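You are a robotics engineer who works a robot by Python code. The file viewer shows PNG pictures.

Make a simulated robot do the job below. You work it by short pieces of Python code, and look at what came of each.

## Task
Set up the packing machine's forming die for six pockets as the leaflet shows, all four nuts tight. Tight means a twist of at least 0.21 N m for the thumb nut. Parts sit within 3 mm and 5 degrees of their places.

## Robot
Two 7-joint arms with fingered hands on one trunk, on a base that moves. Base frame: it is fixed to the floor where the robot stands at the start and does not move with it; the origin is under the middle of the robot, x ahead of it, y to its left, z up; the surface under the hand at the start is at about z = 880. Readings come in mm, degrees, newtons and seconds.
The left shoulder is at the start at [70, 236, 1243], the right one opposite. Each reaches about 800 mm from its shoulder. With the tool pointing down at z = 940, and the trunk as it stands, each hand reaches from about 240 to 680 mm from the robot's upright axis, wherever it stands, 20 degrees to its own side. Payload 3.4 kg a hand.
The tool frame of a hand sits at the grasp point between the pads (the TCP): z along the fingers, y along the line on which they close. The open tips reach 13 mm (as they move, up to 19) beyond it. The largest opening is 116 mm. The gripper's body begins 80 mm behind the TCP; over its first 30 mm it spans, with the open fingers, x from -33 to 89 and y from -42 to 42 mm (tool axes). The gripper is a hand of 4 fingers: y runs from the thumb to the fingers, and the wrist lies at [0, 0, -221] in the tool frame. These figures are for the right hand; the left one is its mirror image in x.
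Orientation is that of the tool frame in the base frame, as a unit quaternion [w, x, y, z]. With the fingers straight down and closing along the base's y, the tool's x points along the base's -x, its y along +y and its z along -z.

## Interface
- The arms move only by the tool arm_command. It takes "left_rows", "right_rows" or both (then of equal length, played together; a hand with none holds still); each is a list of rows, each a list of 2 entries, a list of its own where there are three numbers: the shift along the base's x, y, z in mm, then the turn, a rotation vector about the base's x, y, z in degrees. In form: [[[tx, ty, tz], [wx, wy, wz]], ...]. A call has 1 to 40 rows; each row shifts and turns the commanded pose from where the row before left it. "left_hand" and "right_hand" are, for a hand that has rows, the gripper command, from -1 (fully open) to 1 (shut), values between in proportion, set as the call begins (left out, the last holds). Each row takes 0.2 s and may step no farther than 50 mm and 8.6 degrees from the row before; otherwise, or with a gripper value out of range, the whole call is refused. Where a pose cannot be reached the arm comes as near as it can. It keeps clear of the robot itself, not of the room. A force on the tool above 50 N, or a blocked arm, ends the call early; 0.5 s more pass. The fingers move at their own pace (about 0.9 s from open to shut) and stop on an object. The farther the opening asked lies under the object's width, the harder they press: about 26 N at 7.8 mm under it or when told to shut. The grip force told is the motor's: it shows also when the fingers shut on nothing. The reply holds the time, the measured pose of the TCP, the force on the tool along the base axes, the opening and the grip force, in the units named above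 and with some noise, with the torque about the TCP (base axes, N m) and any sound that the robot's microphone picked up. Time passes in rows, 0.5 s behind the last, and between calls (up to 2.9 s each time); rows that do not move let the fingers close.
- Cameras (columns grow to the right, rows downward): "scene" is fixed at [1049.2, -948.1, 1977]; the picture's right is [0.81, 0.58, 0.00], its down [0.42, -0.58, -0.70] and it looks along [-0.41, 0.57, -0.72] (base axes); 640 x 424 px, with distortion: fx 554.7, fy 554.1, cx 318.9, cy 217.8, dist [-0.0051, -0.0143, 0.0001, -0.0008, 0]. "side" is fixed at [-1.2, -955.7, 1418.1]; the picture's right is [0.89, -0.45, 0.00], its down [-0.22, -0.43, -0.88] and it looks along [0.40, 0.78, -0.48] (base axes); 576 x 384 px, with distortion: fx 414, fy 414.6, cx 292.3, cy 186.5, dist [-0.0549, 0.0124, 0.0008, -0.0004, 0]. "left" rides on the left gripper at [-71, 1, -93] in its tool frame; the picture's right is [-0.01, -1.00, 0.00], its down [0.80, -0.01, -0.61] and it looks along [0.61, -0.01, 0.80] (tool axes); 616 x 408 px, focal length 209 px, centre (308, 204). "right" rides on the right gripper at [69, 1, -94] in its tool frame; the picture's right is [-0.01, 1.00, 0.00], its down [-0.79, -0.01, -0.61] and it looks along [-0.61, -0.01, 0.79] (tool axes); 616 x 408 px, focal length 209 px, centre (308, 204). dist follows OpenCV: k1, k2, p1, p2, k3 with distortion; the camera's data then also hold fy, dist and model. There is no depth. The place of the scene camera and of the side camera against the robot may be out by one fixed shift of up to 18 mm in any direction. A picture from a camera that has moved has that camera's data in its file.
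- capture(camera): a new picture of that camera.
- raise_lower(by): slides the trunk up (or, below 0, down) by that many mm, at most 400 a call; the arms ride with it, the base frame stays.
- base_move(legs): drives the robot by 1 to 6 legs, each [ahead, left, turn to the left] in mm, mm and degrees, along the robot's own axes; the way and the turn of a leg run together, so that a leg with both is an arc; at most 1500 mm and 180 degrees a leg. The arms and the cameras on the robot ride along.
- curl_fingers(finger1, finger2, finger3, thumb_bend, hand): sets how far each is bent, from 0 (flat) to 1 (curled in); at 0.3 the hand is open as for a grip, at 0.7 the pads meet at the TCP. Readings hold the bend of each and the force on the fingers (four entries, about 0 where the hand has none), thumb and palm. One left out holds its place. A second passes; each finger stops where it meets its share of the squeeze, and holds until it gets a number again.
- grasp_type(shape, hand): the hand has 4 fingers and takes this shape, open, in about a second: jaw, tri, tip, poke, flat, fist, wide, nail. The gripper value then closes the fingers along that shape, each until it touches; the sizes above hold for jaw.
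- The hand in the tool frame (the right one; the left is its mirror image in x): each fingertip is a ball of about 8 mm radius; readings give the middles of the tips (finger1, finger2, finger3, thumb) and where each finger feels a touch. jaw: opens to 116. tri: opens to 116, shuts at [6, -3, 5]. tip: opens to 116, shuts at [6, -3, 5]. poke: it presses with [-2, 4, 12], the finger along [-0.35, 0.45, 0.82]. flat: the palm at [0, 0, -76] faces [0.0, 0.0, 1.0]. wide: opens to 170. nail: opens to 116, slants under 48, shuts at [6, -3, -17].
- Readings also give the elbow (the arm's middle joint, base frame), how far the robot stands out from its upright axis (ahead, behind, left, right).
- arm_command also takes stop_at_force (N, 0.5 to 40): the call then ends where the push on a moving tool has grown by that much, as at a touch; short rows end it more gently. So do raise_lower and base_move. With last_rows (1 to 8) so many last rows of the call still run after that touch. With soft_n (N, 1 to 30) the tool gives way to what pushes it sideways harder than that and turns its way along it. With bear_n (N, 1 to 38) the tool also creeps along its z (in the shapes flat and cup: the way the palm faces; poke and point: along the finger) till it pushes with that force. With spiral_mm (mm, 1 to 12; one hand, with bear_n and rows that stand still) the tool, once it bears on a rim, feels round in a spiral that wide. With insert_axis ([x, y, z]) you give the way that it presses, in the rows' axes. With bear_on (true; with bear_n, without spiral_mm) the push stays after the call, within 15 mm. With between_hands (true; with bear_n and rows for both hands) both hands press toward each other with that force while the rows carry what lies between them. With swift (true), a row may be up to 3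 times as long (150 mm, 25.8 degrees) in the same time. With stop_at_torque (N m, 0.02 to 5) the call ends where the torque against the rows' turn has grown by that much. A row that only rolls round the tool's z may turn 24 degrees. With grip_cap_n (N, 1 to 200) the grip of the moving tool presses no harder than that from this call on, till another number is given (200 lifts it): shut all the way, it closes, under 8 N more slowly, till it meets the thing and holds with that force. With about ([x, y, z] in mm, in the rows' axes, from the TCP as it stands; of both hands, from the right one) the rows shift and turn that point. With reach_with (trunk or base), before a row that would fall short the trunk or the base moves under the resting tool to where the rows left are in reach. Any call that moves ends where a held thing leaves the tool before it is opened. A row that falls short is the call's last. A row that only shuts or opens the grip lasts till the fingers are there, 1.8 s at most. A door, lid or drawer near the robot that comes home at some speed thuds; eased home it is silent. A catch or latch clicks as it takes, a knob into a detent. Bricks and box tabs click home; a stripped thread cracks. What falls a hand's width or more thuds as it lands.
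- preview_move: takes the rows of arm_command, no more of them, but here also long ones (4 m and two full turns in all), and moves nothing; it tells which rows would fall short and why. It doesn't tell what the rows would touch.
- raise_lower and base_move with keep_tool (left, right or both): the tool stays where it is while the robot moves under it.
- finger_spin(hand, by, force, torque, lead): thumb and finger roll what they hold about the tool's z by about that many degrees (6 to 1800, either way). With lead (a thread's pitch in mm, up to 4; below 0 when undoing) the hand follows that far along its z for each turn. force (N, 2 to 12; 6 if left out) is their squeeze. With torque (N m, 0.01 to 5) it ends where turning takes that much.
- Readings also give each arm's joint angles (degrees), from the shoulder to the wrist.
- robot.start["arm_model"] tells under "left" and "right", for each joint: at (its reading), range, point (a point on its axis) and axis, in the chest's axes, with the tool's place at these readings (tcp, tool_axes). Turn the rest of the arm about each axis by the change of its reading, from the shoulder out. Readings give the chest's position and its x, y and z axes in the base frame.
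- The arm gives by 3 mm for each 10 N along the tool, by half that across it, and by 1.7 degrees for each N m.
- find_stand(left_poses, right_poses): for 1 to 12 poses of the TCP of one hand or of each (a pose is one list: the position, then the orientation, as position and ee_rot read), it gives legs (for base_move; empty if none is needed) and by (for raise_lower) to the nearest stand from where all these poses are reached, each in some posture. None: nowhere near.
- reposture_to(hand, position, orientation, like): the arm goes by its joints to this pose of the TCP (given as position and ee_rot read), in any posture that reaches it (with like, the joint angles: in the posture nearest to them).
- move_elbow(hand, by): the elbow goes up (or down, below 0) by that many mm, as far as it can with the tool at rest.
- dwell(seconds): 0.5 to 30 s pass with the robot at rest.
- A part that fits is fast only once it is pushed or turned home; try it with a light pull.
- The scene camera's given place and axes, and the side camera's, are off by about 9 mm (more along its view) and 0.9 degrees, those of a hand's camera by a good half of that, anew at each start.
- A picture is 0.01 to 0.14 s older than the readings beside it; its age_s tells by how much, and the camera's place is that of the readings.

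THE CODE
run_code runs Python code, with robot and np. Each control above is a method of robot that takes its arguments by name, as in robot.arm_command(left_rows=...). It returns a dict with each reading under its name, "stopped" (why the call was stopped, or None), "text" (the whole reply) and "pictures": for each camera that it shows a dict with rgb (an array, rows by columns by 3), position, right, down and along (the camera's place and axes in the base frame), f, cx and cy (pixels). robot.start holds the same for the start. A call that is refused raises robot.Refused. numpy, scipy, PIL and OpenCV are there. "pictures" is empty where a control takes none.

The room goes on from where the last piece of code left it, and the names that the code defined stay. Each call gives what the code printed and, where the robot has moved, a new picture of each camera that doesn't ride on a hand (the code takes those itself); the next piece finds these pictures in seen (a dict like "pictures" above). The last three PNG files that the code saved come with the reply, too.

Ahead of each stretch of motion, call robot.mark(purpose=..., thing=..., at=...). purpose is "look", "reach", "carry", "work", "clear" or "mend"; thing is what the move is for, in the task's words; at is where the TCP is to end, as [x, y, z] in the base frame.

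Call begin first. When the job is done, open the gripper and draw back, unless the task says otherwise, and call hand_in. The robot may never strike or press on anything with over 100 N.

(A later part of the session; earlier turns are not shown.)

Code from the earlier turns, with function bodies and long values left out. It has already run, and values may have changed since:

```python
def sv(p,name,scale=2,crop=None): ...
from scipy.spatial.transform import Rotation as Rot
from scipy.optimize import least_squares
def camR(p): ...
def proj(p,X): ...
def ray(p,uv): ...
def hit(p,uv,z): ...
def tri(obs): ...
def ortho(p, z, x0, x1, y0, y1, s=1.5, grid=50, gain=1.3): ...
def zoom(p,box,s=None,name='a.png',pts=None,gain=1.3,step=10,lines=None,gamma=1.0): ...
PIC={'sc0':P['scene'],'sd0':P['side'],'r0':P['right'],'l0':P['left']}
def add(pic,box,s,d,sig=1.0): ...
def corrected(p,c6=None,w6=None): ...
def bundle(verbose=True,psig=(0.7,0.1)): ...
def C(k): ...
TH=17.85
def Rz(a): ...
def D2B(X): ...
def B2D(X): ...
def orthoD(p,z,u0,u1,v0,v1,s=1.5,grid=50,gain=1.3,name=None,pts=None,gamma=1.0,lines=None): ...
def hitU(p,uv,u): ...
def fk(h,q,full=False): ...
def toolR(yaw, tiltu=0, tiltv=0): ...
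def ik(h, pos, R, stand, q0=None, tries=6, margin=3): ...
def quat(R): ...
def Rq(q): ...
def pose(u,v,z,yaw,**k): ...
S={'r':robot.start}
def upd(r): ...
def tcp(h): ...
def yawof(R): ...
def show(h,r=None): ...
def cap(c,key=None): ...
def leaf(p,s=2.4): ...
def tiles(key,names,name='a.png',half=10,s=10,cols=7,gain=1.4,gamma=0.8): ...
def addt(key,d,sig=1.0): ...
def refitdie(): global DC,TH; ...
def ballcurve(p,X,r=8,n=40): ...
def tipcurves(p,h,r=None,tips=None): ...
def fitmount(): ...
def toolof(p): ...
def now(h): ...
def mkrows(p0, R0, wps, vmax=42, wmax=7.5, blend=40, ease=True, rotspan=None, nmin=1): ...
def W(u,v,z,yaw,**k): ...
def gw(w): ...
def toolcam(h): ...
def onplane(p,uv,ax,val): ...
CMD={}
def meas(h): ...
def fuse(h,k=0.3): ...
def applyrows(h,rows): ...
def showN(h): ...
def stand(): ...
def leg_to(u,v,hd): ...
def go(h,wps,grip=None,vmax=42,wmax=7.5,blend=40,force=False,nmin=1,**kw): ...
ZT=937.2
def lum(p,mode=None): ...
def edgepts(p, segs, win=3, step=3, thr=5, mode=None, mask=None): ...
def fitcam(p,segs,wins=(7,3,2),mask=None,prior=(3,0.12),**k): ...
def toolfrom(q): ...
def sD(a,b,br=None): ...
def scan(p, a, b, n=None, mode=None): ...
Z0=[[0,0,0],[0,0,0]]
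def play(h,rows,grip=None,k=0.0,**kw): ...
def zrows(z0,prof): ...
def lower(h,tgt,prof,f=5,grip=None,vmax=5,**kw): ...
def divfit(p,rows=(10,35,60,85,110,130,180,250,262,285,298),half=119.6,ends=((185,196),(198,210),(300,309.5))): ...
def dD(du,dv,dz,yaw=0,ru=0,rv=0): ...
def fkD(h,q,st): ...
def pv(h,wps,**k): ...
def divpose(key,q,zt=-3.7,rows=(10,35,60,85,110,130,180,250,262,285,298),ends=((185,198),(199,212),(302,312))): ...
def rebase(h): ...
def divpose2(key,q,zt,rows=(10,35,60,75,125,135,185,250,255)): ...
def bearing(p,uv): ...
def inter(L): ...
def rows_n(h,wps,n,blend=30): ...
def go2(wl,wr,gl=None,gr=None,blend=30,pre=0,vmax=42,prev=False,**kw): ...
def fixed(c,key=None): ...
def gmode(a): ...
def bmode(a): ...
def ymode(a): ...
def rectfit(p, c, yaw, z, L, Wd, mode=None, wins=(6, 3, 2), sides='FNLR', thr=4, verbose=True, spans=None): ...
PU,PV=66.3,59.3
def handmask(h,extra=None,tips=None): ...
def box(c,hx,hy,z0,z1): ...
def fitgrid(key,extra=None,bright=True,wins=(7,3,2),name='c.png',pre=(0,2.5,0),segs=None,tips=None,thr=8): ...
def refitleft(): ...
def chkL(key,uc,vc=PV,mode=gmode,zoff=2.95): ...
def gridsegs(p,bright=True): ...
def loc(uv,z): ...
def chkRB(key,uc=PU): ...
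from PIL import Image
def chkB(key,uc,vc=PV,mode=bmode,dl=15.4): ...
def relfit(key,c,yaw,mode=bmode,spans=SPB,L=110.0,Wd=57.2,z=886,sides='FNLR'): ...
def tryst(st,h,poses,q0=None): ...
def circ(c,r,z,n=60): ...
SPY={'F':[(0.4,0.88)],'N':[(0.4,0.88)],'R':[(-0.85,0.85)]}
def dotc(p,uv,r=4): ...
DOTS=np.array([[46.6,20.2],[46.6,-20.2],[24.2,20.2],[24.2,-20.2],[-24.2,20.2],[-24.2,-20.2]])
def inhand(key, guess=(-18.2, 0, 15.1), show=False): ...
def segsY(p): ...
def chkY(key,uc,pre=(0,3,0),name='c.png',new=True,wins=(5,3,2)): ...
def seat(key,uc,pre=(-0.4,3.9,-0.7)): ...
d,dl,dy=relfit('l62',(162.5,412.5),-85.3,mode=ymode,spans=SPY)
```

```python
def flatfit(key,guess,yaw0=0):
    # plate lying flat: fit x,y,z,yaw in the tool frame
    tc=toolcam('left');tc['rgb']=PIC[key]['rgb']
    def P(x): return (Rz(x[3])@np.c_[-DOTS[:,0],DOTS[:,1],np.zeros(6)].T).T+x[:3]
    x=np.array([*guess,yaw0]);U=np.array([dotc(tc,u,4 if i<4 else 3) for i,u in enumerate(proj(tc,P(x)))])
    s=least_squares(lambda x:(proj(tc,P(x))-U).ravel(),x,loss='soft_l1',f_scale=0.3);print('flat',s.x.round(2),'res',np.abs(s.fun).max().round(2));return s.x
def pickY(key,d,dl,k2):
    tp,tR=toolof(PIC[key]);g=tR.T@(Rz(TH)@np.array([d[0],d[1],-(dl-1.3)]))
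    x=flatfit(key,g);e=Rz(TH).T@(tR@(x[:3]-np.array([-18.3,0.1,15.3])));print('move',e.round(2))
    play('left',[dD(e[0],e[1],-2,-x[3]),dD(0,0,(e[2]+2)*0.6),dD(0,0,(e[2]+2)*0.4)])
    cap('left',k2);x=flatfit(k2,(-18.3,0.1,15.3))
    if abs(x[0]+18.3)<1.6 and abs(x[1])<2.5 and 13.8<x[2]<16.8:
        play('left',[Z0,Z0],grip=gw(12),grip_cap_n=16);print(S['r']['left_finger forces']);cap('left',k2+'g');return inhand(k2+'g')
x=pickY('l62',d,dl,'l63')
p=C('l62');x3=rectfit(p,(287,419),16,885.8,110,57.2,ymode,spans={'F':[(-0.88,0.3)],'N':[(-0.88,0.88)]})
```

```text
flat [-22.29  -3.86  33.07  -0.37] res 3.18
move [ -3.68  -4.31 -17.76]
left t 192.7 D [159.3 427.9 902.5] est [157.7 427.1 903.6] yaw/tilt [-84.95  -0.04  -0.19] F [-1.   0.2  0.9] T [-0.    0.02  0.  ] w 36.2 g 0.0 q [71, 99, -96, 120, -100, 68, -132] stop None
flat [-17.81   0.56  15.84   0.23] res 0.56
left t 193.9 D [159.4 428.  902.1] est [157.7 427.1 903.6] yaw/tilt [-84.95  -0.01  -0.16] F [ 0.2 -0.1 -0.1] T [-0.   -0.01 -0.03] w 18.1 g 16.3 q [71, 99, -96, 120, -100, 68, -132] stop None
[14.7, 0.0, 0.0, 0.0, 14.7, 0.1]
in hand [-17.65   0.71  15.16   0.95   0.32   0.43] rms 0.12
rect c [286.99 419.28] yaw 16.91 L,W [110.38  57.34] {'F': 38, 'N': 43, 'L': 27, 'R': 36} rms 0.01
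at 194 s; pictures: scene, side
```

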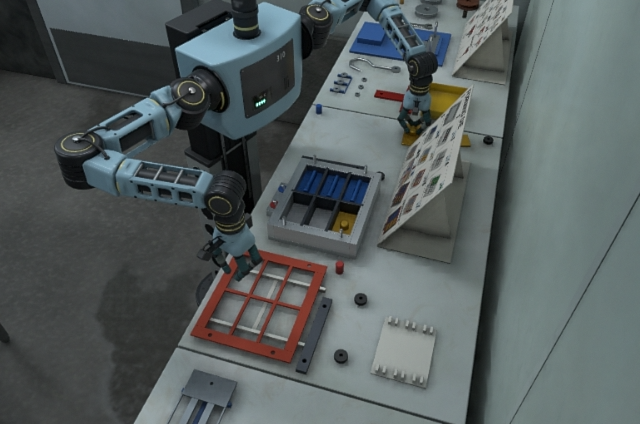

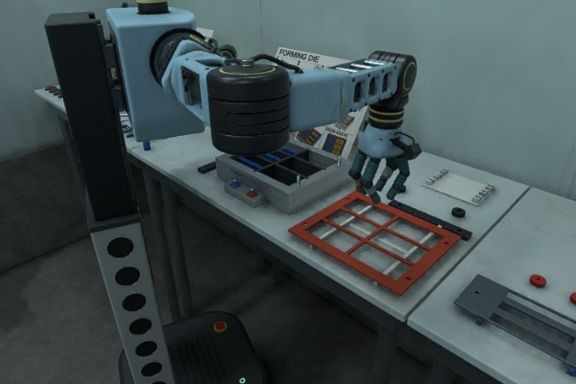

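```python
robot.mark(purpose='carry',thing='yellow insert to the middle right pocket',at=D2B([0,-45,945]).round(0).tolist())
go('left',[W(157.7,427.1,940,-85),W(138,412,1004,-85.5),W(128,240,1004,-87.5),W(0,-45,1000,-89.6),W(-0.3,-45.3,968,-89.6)],blend=28,vmax=38)
def chkY(key,uc,pre=(-0.4,3.7,-0.7),name=None,new=True,wins=(5,3,2),guess=(-18.2,0.4,15.3)):
    if new: cap('left',key)
    x=inhand(key,guess)
    q,tp,tR=fitgrid(key,box((x[0],x[1]),55,28.6,13,22),pre=pre,name=name,wins=wins,segs=segsY(C(key)))
    c=B2D(tp+tR@x[:3]);Rp=tR@Rot.from_rotvec(np.radians(x[3:])).as_matrix()
    print('plate top centre',c.round(2),'yaw/tilt',yawof(Rp).round(2),'reading',B2D(toolof(PIC[key])[0]).round(1),'cam',B2D(q['position']).round(1))
    orthoD(q,ZT,uc-50,uc+50,-122,-85,11,grid=5,name='a.png',gamma=0.6,gain=1.3)
    return q,c,yawof(Rp),B2D(tp)
q,c,yw,tp=chkY('l64',0,name='c.png')
```

```text
left t 198.8 D [  2.4 -43.9 967.8] est [  0.5 -44.9 967.9] yaw/tilt [-89.37   0.09   0.25] F [ 0.1 -0.  -1.3] T [0.04 0.02 0.02] w 16.9 g 15.9 q [79, 6, -90, 102, -101, 91, -63] stop None
in hand [-17.64   0.77  15.71  -0.42  -0.04   0.75] rms 0.09
cam shift (die axes) [-1.73 -0.11 -0.71] [-0.11 -0.05 -0.09] res {0: (34, 0.3), 1: (37, 0.0), 3: (1, -0.4), 4: (30, -0.5), 5: (36, -0.1), 6: (3, -0.3), 7: (14, 0.0), 8: (4, 0.2), 9: (30, 0.3), 12: (1, 0.4)}
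tool [  0.44 -40.47 966.24] [-89.46   0.13   0.14]
plate top centre [  1.41 -58.06 950.48] yaw/tilt [-90.21   0.55   0.11] reading [  2.4 -43.9 967.8] cam [  -0.  -102.  1060.6]
at 199 s; pictures: scene, side, c.png, a.png
```

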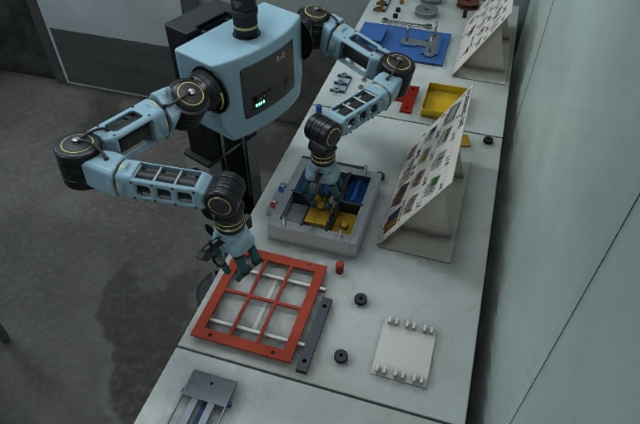

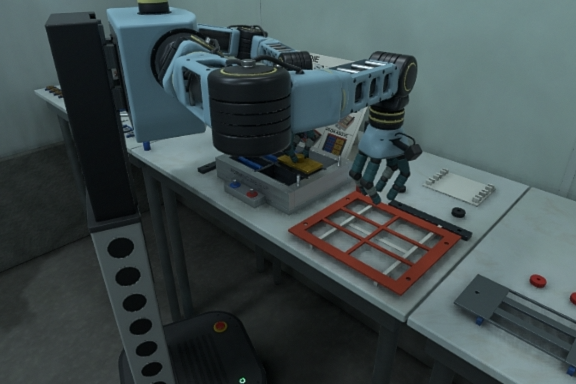

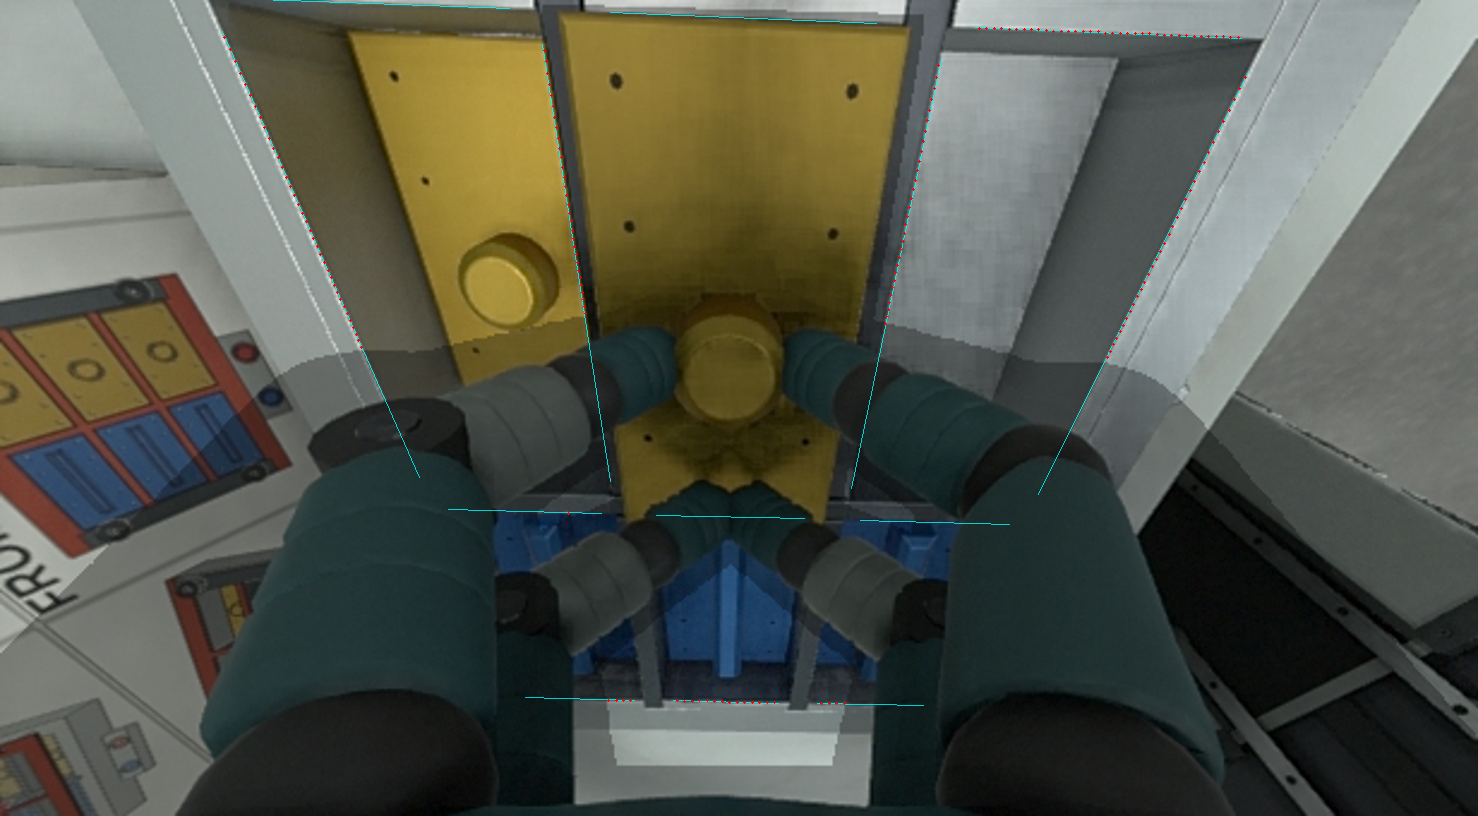

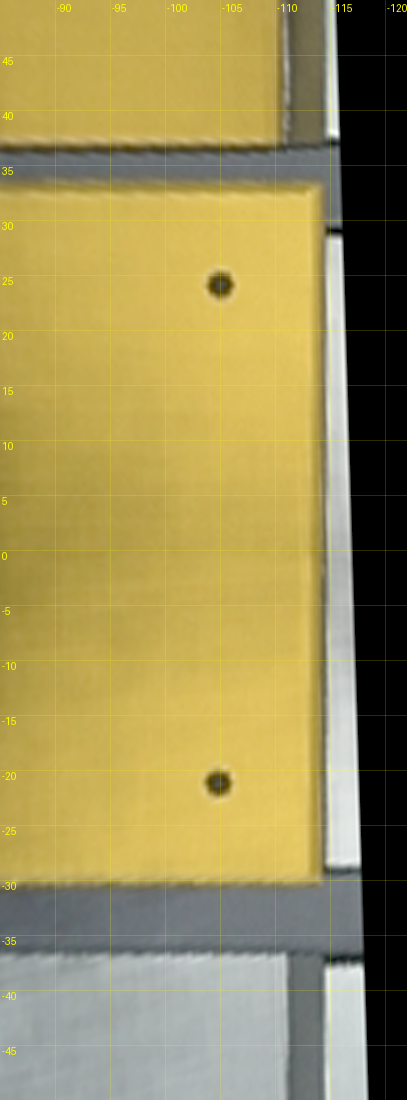

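```python
play('left',[dD(-1.4,-1.15,-1.5,0.2),dD(0,0,-2)])
q,c,yw,tp=chkY('l65',0,pre=(-1.2,3.6,-0.7))
def lowerY(c,yw,tp,uc):
    e=np.array([uc-c[0],-59.15-c[1]]);ey=-90-yw[0];print('err',e.round(2),round(ey,2))
    if abs(e[0])<0.9 and abs(e[1])<0.9 and abs(ey)<0.5:
        play('left',[dD(e[0],e[1],-0.5,ey)]+zrows(tp[2]-0.5,[(957,1.0),(943.6,2.7)]),stop_at_force=2.5);return True
if lowerY(c,yw,tp,0):
    q,c,yw,tp=chkY('l66',0,pre=(-1.2,3.6,-0.7),name='c.png')
```

```text
left t 199.5 D [ -0.1 -45.2 964. ] est [ -0.9 -46.  964.4] yaw/tilt [-89.41  -0.01   0.25] F [-0.5  0.5 -1.7] T [ 0.01 -0.   -0.02] w 16.9 g 16.1 q [79, 6, -90, 102, -101, 91, -63] stop None
in hand [-17.63   0.78  15.69  -0.48   0.02   0.78] rms 0.1
cam shift (die axes) [-0.53  1.02 -0.07] [-0.06 -0.17 -0.09] res {0: (33, 0.3), 1: (29, -0.5), 2: (36, -0.1), 3: (4, -0.1), 4: (14, 0.0), 5: (3, 0.1), 6: (29, 0.3)}
tool [ -1.49 -40.67 963.13] [-89.5    0.16   0.19]
plate top centre [ -0.51 -58.24 947.38] yaw/tilt [-90.27   0.64   0.21] reading [ -0.1 -45.2 964. ] cam [  -2.  -102.3 1057.4]
err [ 0.51 -0.91] 0.27
at 200 s; pictures: scene, side, a.png
```

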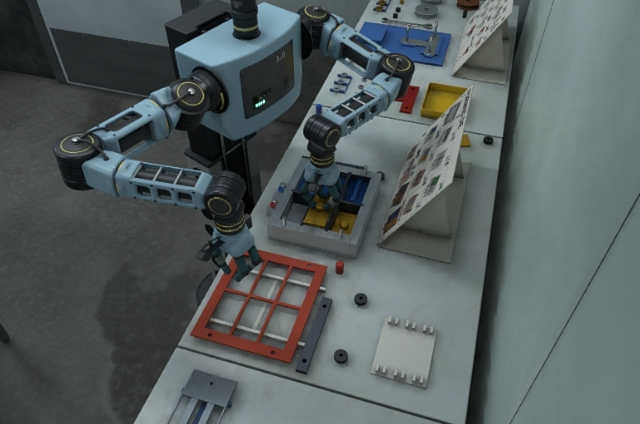

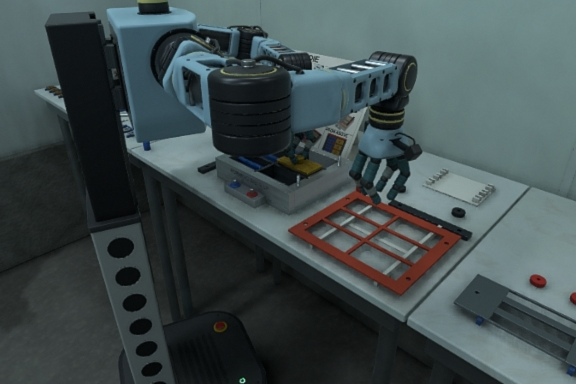

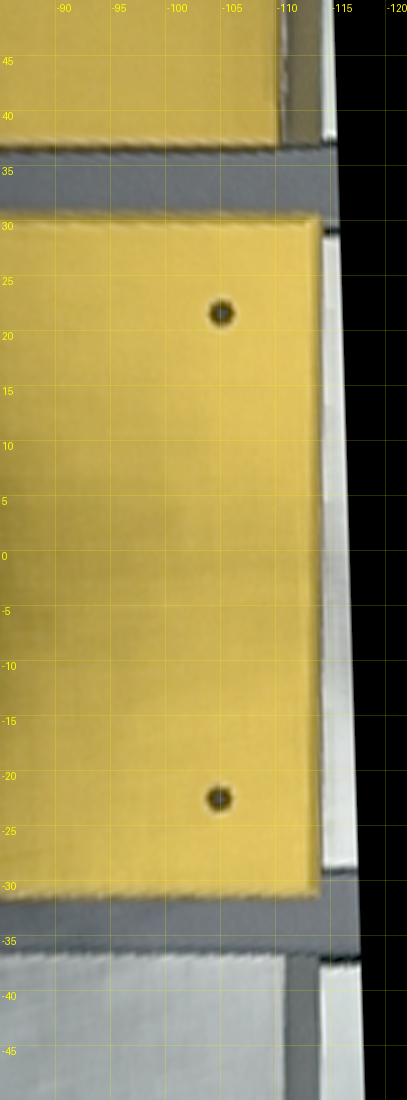

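```python
play('left',[dD(0.4,-0.45,-0.5,0.27)]+zrows(962.6,[(957,1.0),(943.6,2.7)]),stop_at_force=2.5)
q,c,yw,tp=chkY('l66',0,pre=(-1.2,3.6,-0.7),name='c.png')
```

```text
left t 202.4 D [  0.1 -45.9 945.7] est [ -0.5 -46.5 944.9] yaw/tilt [-89.46   0.05   0.12] F [-0.1  1.5 -1.2] T [-0.    0.02  0.01] w 16.8 g 15.8 q [78, 6, -92, 101, -103, 89, -64] stop None
in hand [-17.15   0.77  15.65   0.52  -1.11   0.61] rms 0.31
cam shift (die axes) [ 0.04  0.69 -0.58] [-0.02 -0.04 -0.04] res {0: (31, 0.2), 1: (25, -0.4), 2: (33, -0.1), 3: (2, -0.2), 4: (15, 0.1), 5: (1, 0.2), 6: (26, 0.4)}
tool [ -0.99 -41.68 944.4 ] [-89.5   0.1   0.1]
plate top centre [ -0.04 -58.79 928.73] yaw/tilt [-90.11  -0.42  -1.01] reading [  0.1 -45.9 945.7] cam [  -1.4 -103.1 1038.8]
at 202 s; pictures: scene, side, c.png, a.png
```

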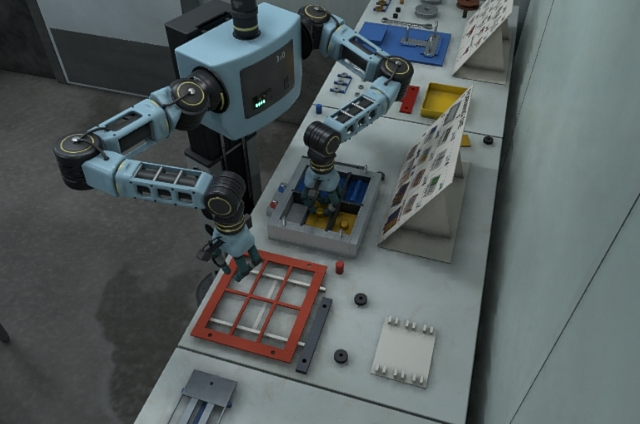

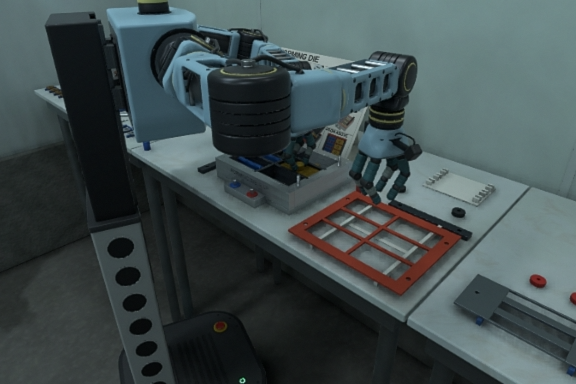

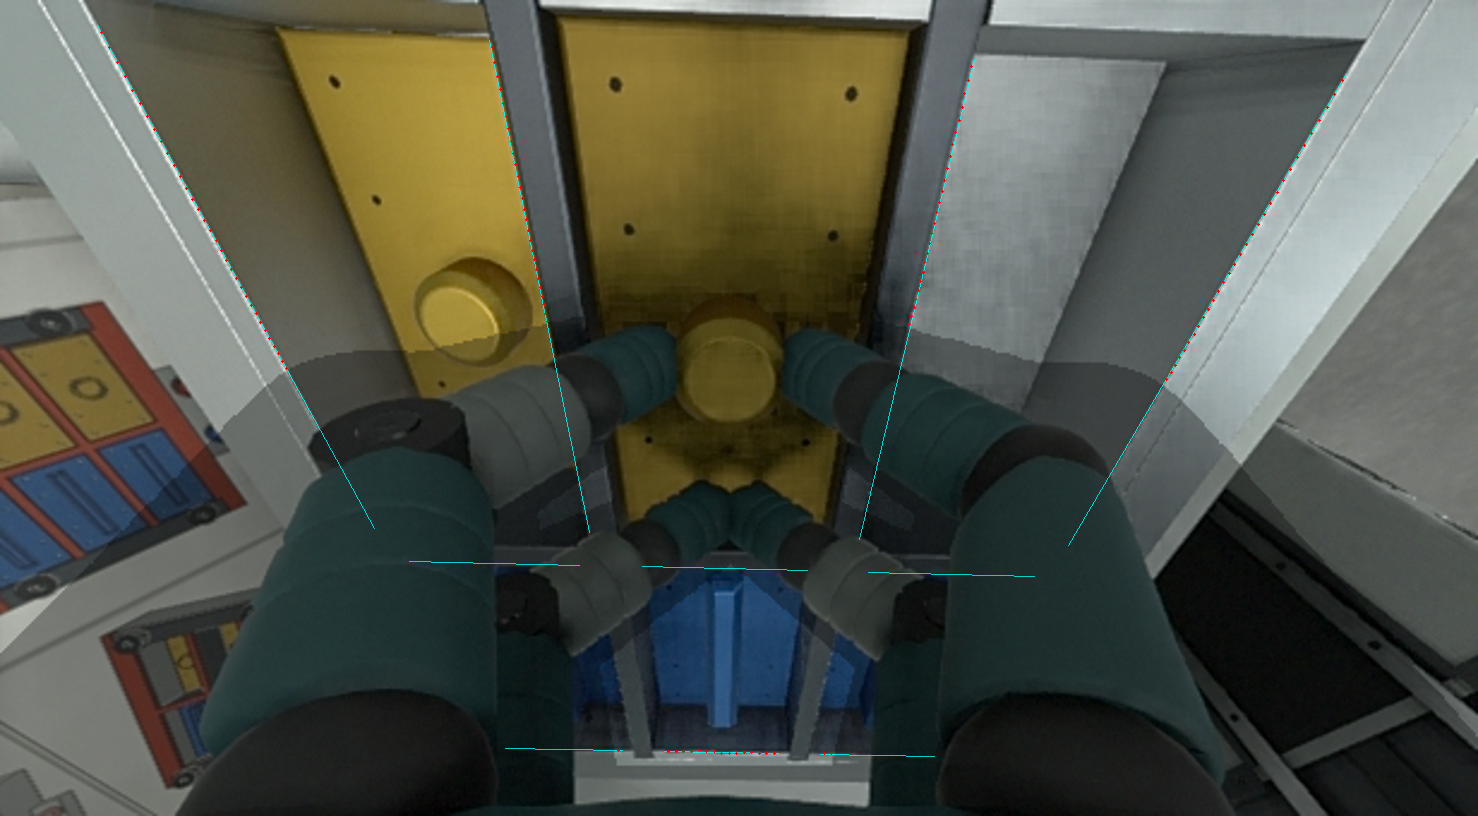

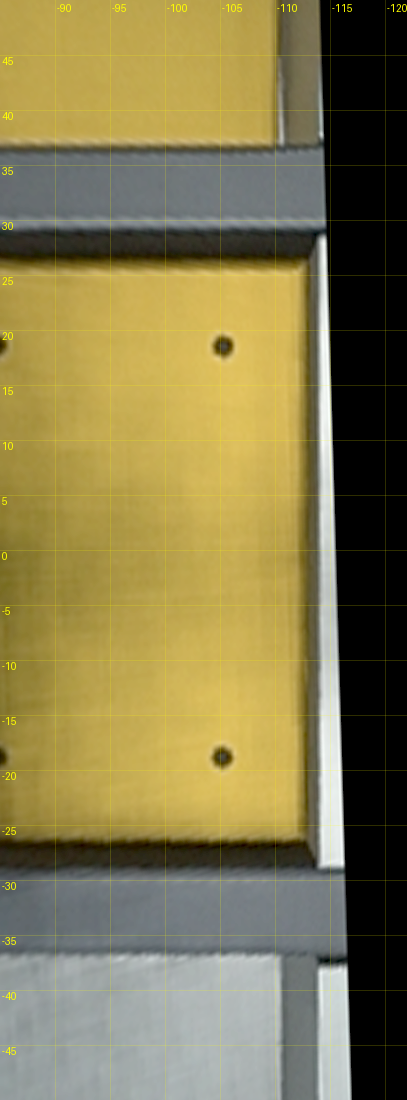

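```python
robot.mark(purpose='clear',thing='yellow insert',at=D2B([-0.5,-46.5,970]).round(0).tolist())
play('left',[Z0,Z0,dD(0,0,10),dD(0,0,15)],grip=gw(26.5))
seat('l67',0,pre=(-1.2,3.8,-0.7))
robot.mark(purpose='reach',thing='third yellow insert',at=D2B([269.5,417,902.5]).round(0).tolist())
go('left',[W(8,-28,1003,-85),W(128,250,1003,-35),W(170,432,1003,0),W(262,426,975,15),W(266,416,945,16.9),W(266,415,923,16.9)],grip=gw(36),blend=28,wmax=8)
cap('left','l68');Image.fromarray(np.clip((PIC['l68']['rgb']/255.)**0.7*300,0,255).astype(np.uint8)).resize((1232,816)).save('a.png')
d,dl,dy=relfit('l68',(288,421),16.9,mode=ymode,spans=SPY)
```

```text
left t 204.4 D [ -0.5 -47.1 970.2] est [ -0.5 -46.5 969.9] yaw/tilt [-89.45   0.12   0.02] F [-0.5  0.5 -0.1] T [ 0.01 -0.   -0.01] w 27.0 g 0.1 q [80, 6, -90, 102, -101, 91, -63] stop None
cam shift (die axes) [-0.63  1.87 -1.49] [-0.02 -0.07 -0.08] res {0: (34, 0.1), 1: (25, -0.4), 2: (36, -0.1), 3: (6, -0.0), 4: (14, -0.1), 5: (5, 0.1), 6: (30, 0.2), 8: (2, -0.0)}
tool [ -2.13 -41.52 967.97] [-89.53   0.19  -0.  ]
seated plate top [  0.47 -58.52 897.53  -2.4   -0.3   -0.42] rms 0.08
left t 209.3 D [266.1 419.6 922.8] est [266.  416.4 922.9] yaw/tilt [16.51  0.26 -0.04] F [-0.3 -0.  -0.1] T [-0.01  0.03 -0.01] w 36.5 g 0.1 q [68, 82, -83, 97, -95, 76, -38] stop None
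rect c [285.46 423.56] yaw 16.9 L,W [110.08  57.14] {'F': 20, 'N': 20, 'L': 36, 'R': 20} rms 0.07
tool [266.13 419.65 922.78] [16.51  0.26 -0.04] rel [19.33  3.91] dL 37.08 dyaw 0.39
at 209 s; pictures: scene, side, b.png, a.png
```

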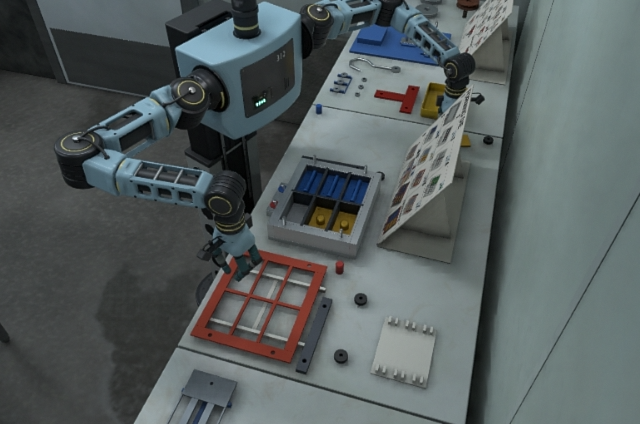

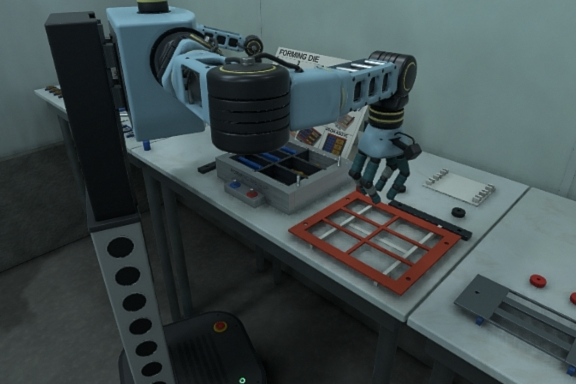

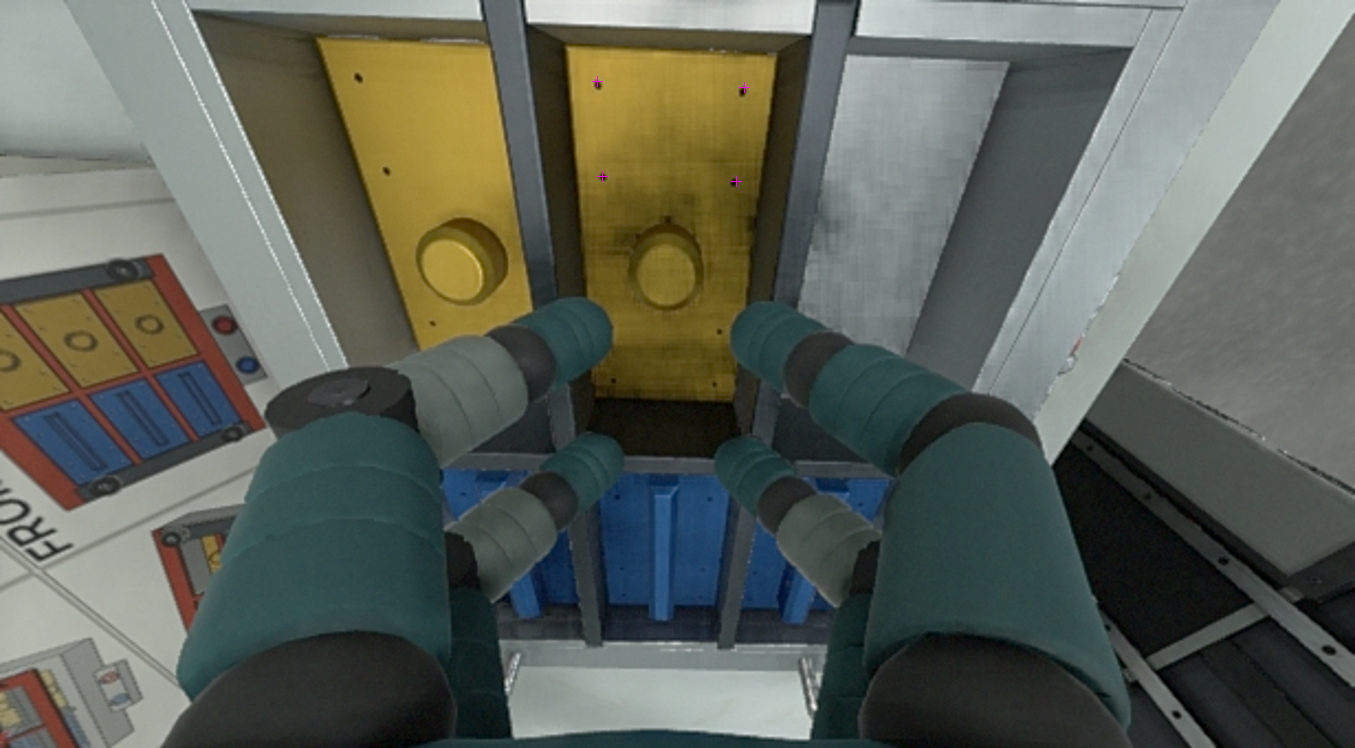

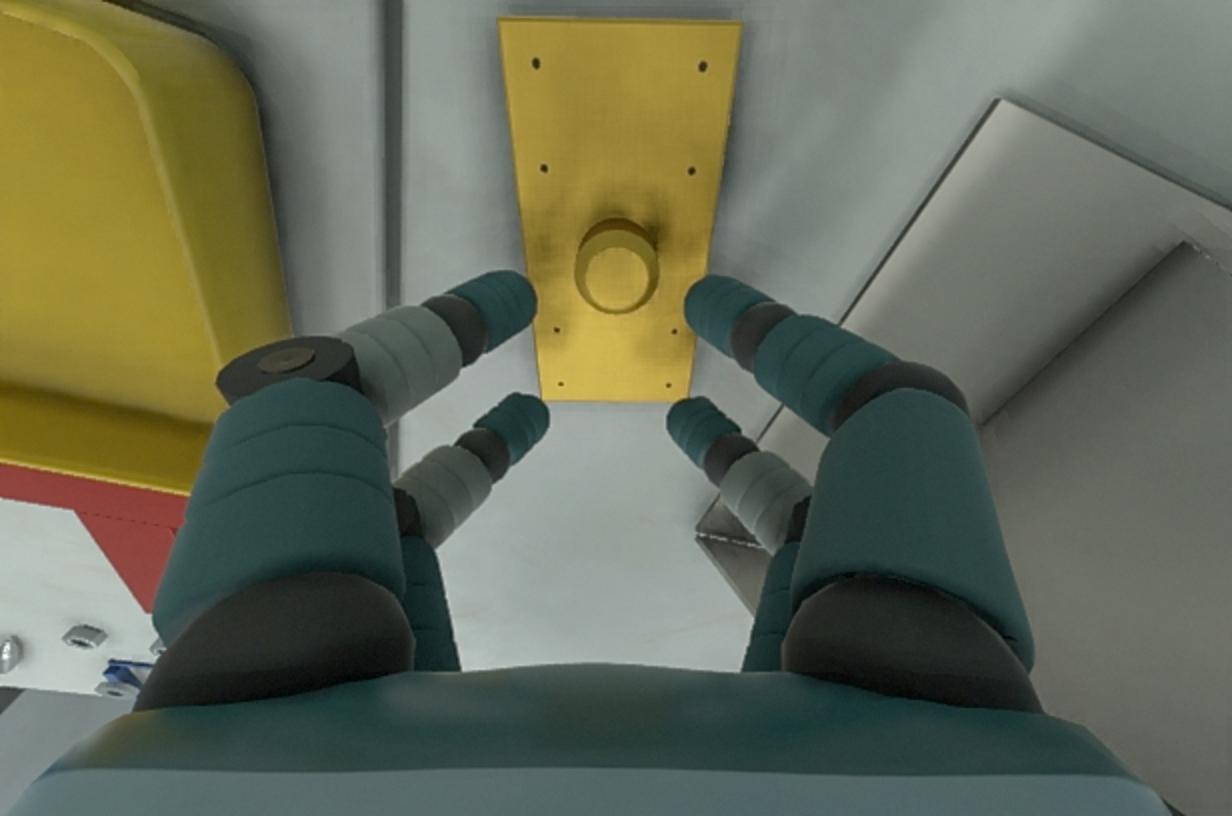

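```python
x=pickY('l68',d,dl,'l69')
if x is not None and S['r']['left_width']>14:
    robot.mark(purpose='carry',thing='yellow insert to the near right pocket',at=D2B([-66.3,-45,945]).round(0).tolist())
    p0=B2D(CMD['left'][0]);ye=-90+x[5];vt=-59.15-x[0]-3.7-0.0;ut=-66.3+1.0-x[1]
    go('left',[W(p0[0],p0[1],940,16.9),W(255,430,990,14),W(140,432,1005,-28),W(115,250,1005,-60),W(ut,vt+12,1003,ye),W(ut,vt+3,968,ye)],blend=28,vmax=38,wmax=7)
    q,c,yw,tp=chkY('l70',-PU,pre=(-1.2,3.7,-0.7),name='c.png')
```

```text
flat [-19.54  -1.66  36.19  -0.4 ] res 0.43
move [  1.78  -1.35 -20.88]
left t 210.4 D [269.2 418.2 903.3] est [267.8 415.  902.1] yaw/tilt [17.1   0.17  0.01] F [ 0.4  0.1 -1.4] T [ 0.    0.04 -0.02] w 36.5 g 0.0 q [66, 80, -84, 94, -96, 73, -38] stop None
flat [-17.57  -0.76  15.12   0.2 ] res 0.39
left t 211.9 D [269.3 418.1 903. ] est [267.8 415.  902.1] yaw/tilt [17.08  0.21  0.  ] F [-0.   0.1  0.1] T [-0.    0.03  0.  ] w 19.8 g 7.1 q [66, 80, -84, 94, -96, 73, -38] stop None
[6.5, 0.1, 0.0, 0.1, 6.5, 0.1]
in hand [-17.01   0.21  15.02  -0.26   0.45   0.2 ] rms 0.13
left t 218.0 D [-65.5 -44.4 967.6] est [-65.5 -43.3 967.9] yaw/tilt [-89.59  -0.02  -0.05] F [ 0.5 -0.1 -0.6] T [ 0.03 -0.02  0.01] w 18.4 g 16.5 q [79, 0, -91, 108, -101, 92, -52] stop None
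in hand [-16.3    0.47  15.32   0.61  -0.22   0.36] rms 0.09
cam shift (die axes) [-0.92  0.02  0.65] [-0.16 -0.06 -0.07] res {1: (2, -0.0), 2: (20, -0.0), 4: (37, -0.0), 5: (14, 0.1), 6: (3, 0.0), 8: (30, -0.1), 9: (28, 0.2)}
tool [-67.44 -40.9  967.38] [-89.66   0.04  -0.21]
plate top centre [-66.86 -57.26 952.12] yaw/tilt [-90.02  -0.57  -0.43] reading [-65.5 -44.4 967.6] cam [ -68.  -101.8 1062.1]
at 218 s; pictures: scene, side, c.png, a.png
```

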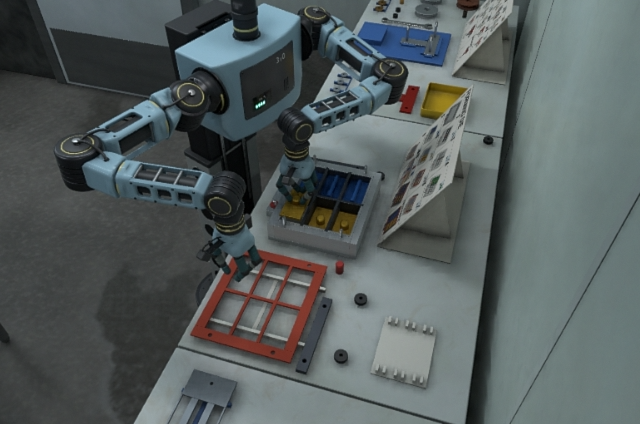

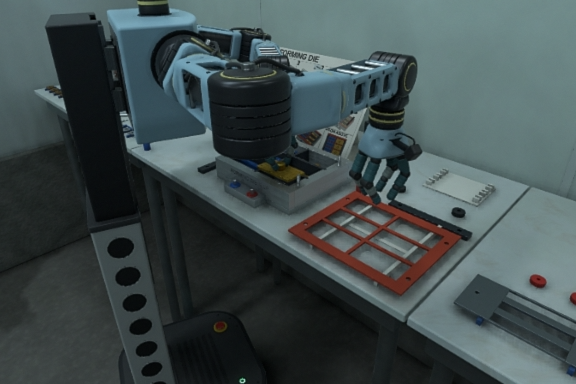

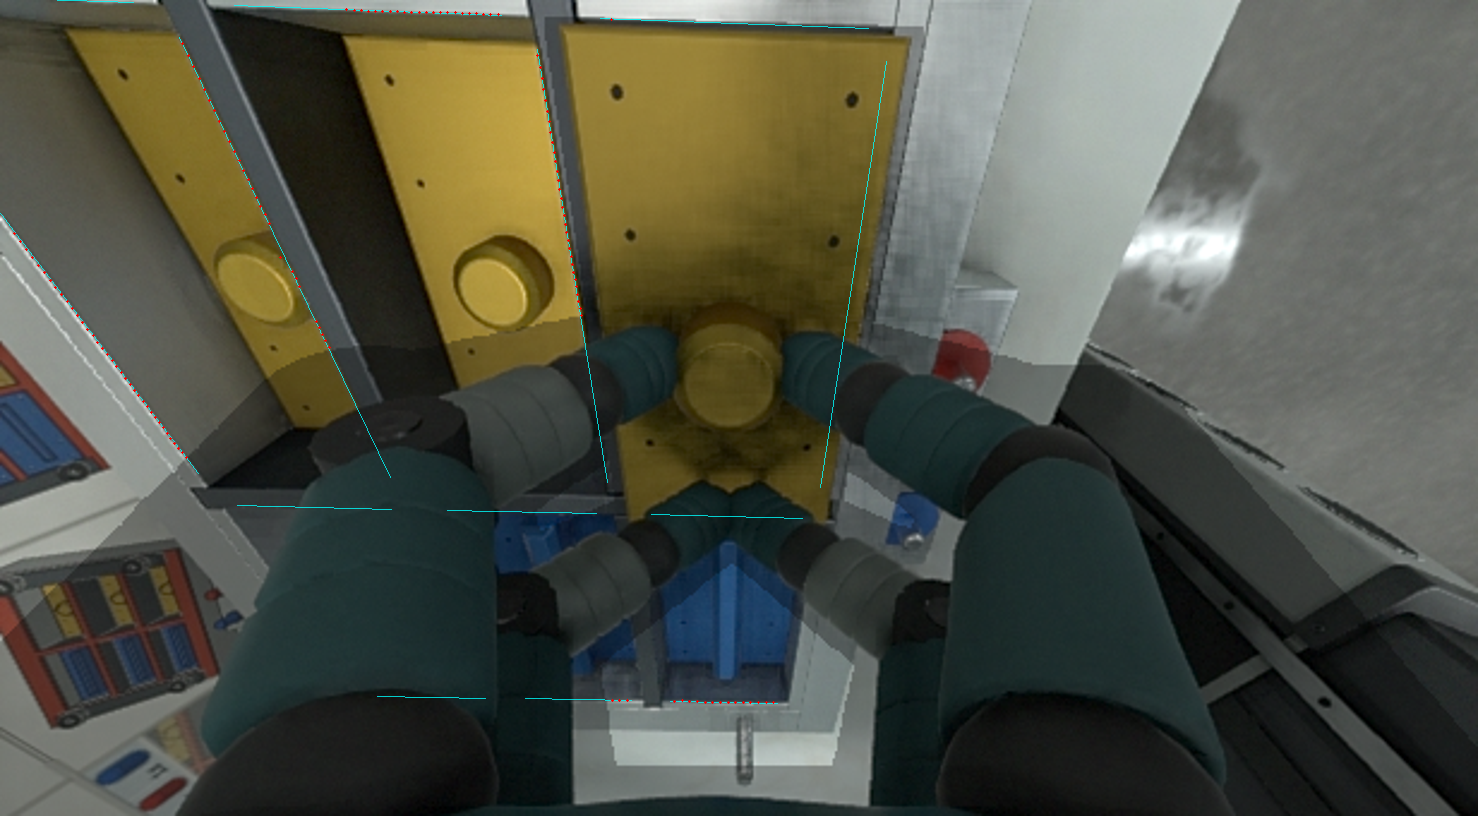

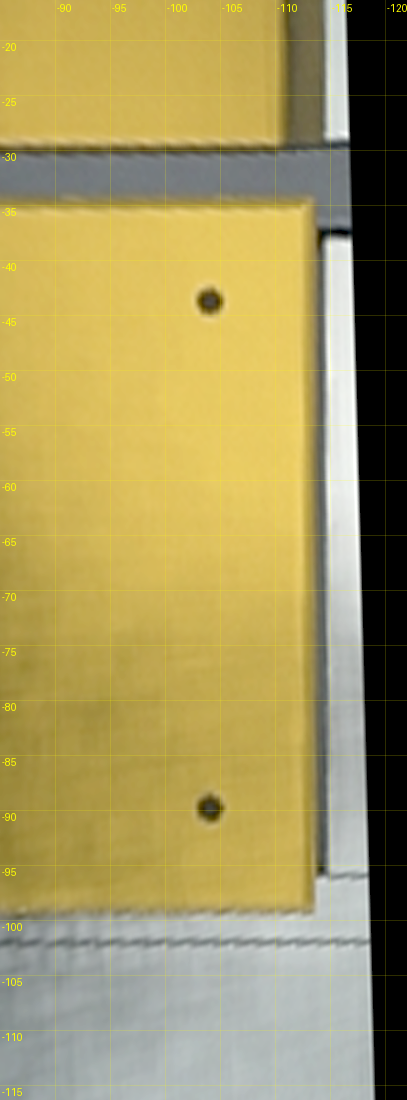

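```python
play('left',[dD(0.15,-1.9,-2,0.0),dD(0,0,-2.3)])
q,c,yw,tp=chkY('l71',-PU,pre=(-1.8,3.7,-0.2),guess=(-16.3,0.45,15.3))
```

```text
left t 218.8 D [-66.  -46.7 964.9] est [-65.4 -45.2 963.6] yaw/tilt [-89.71   0.01  -0.07] F [ 0.7  0.1 -2.3] T [ 0.02 -0.01  0.01] w 18.4 g 16.4 q [79, 0, -92, 107, -102, 91, -52] stop None
in hand [-16.31   0.46  15.25   0.56  -0.15   0.35] rms 0.1
cam shift (die axes) [ 0.09  0.9  -1.52] [-0.06  0.11  0.02] res {1: (34, -0.1), 2: (15, 0.1), 3: (3, -0.1), 5: (28, -0.1), 6: (28, 0.1)}
tool [-67.89 -42.21 963.09] [-89.68  -0.1   -0.13]
plate top centre [-67.37 -58.55 947.87] yaw/tilt [-90.03  -0.66  -0.28] reading [-66.  -46.7 964.9] cam [ -68.2 -103.3 1057.7]
at 219 s; pictures: scene, side, a.png
```

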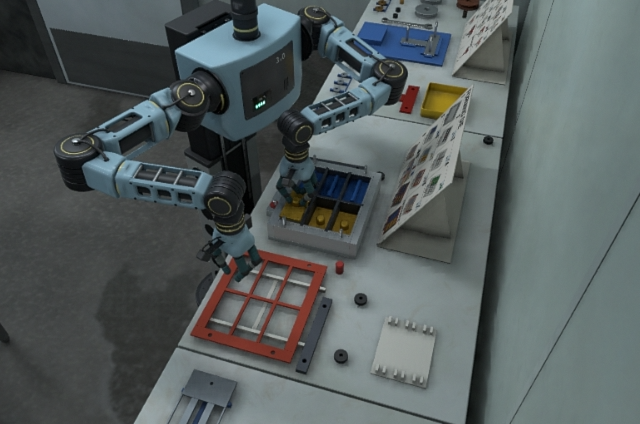

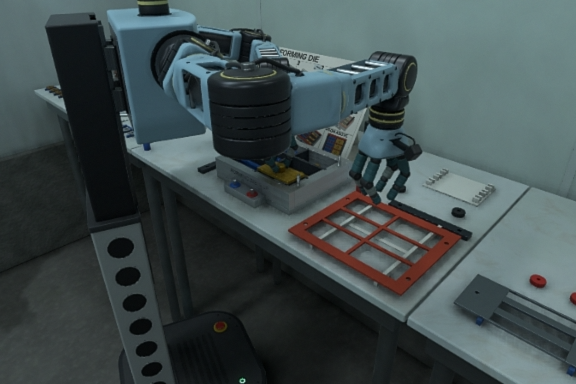

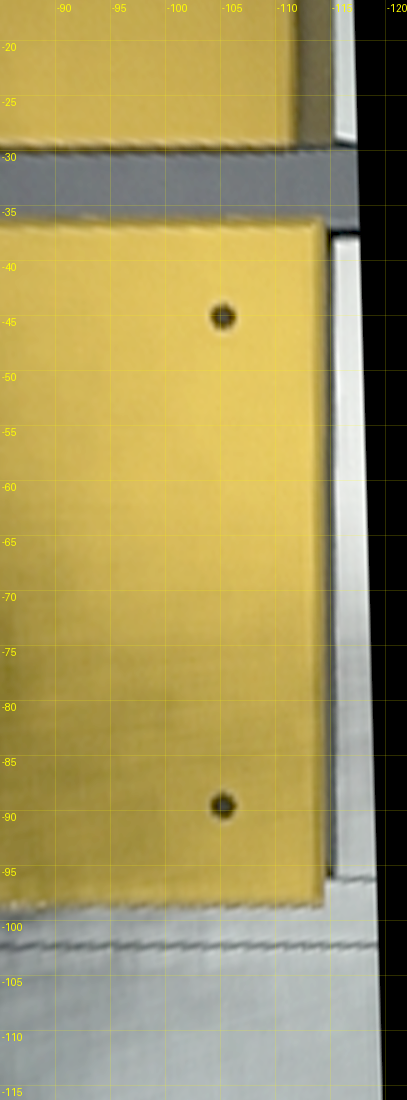

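```python
play('left',[dD(0.35,-1.3,-1.0,0.0)])
q,c,yw,tp=chkY('l72',-PU,pre=(-1.8,4.2,-1),guess=(-16.3,0.45,15.3))
```

```text
left t 219.5 D [-65.2 -47.4 963.1] est [-65.  -46.5 962.6] yaw/tilt [-89.7   -0.01  -0.09] F [-0.3 -0.3 -0.7] T [0.03 0.01 0.02] w 18.4 g 16.4 q [79, 0, -92, 107, -102, 91, -52] stop None
in hand [-16.3    0.46  15.31   0.45  -0.2    0.35] rms 0.1
cam shift (die axes) [-0.07 -0.25 -0.38] [-0.06  0.06  0.02] res {1: (33, -0.1), 2: (15, 0.1), 3: (3, -0.2), 5: (27, -0.1), 6: (27, 0.1)}
tool [-67.18 -43.59 961.7 ] [-89.67  -0.07  -0.15]
plate top centre [-66.65 -59.92 946.44] yaw/tilt [-90.02  -0.52  -0.35] reading [-65.2 -47.4 963.1] cam [ -67.5 -104.6 1056.4]
at 219 s; pictures: scene, side, a.png
```

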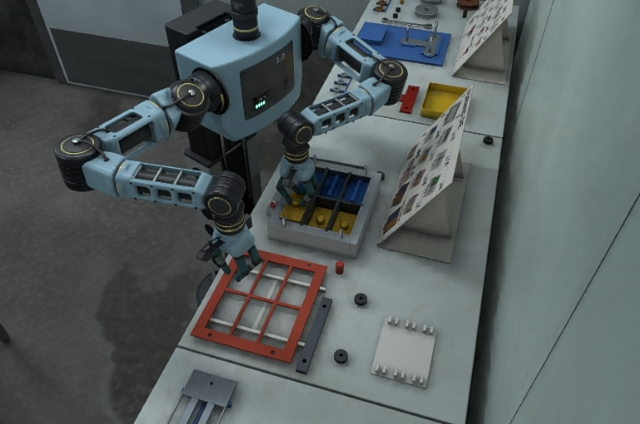

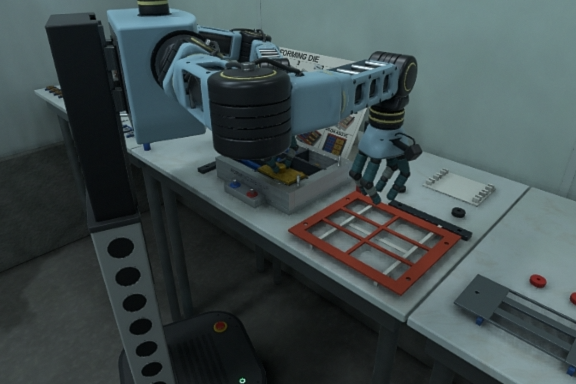

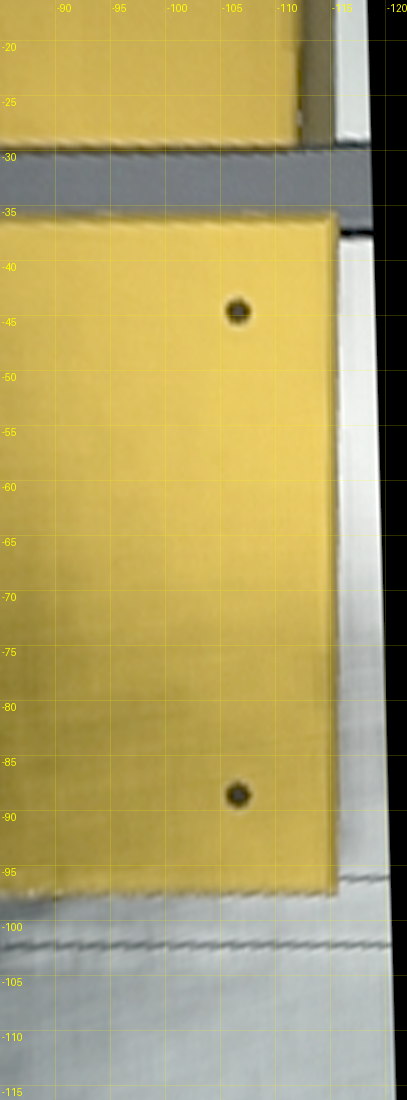

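```python
play('left',[dD(-0.1,0,-0.8,0)]+zrows(960.9,[(956.5,1.0),(943.6,2.7)]),stop_at_force=2.5)
q,c,yw,tp=chkY('l73',-PU,pre=(-1.8,4.2,-1),guess=(-16.3,0.45,15.3))
```

```text
left t 222.0 D [-64.7 -47.2 952.1] est [-63.8 -46.8 951.1] yaw/tilt [-89.63   0.03  -0.19] F [-0.8  1.4 -0.9] T [-0.02 -0.02  0.01] w 18.4 g 15.9 q [78, 0, -93, 107, -103, 90, -52] stop stopped in row 10 (left hand): the force on the tool changed by as much as was asked; the commanded pose now lies on the row's line, as far along as the tool got
    stopped in row 10 (left hand) the force on the tool changed by as much as was asked; the commanded pose now lies on the row's line, as far along as the tool got
in hand [-17.22   0.43  15.22   0.22  -7.92   0.14] rms 0.11
cam shift (die axes) [-1.12  0.31  0.61] [-0.06  0.08  0.01] res {1: (26, -0.0), 2: (14, 0.0), 3: (2, -0.1), 5: (26, -0.1), 6: (28, 0.1)}
tool [-67.81 -42.8  951.68] [-89.63  -0.05  -0.25]
plate top centre [-67.28 -60.08 936.53] yaw/tilt [-89.75  -0.22  -8.14] reading [-64.7 -47.2 952.1] cam [ -68.1 -103.7 1046.4]
at 222 s; pictures: scene, side, a.png
```

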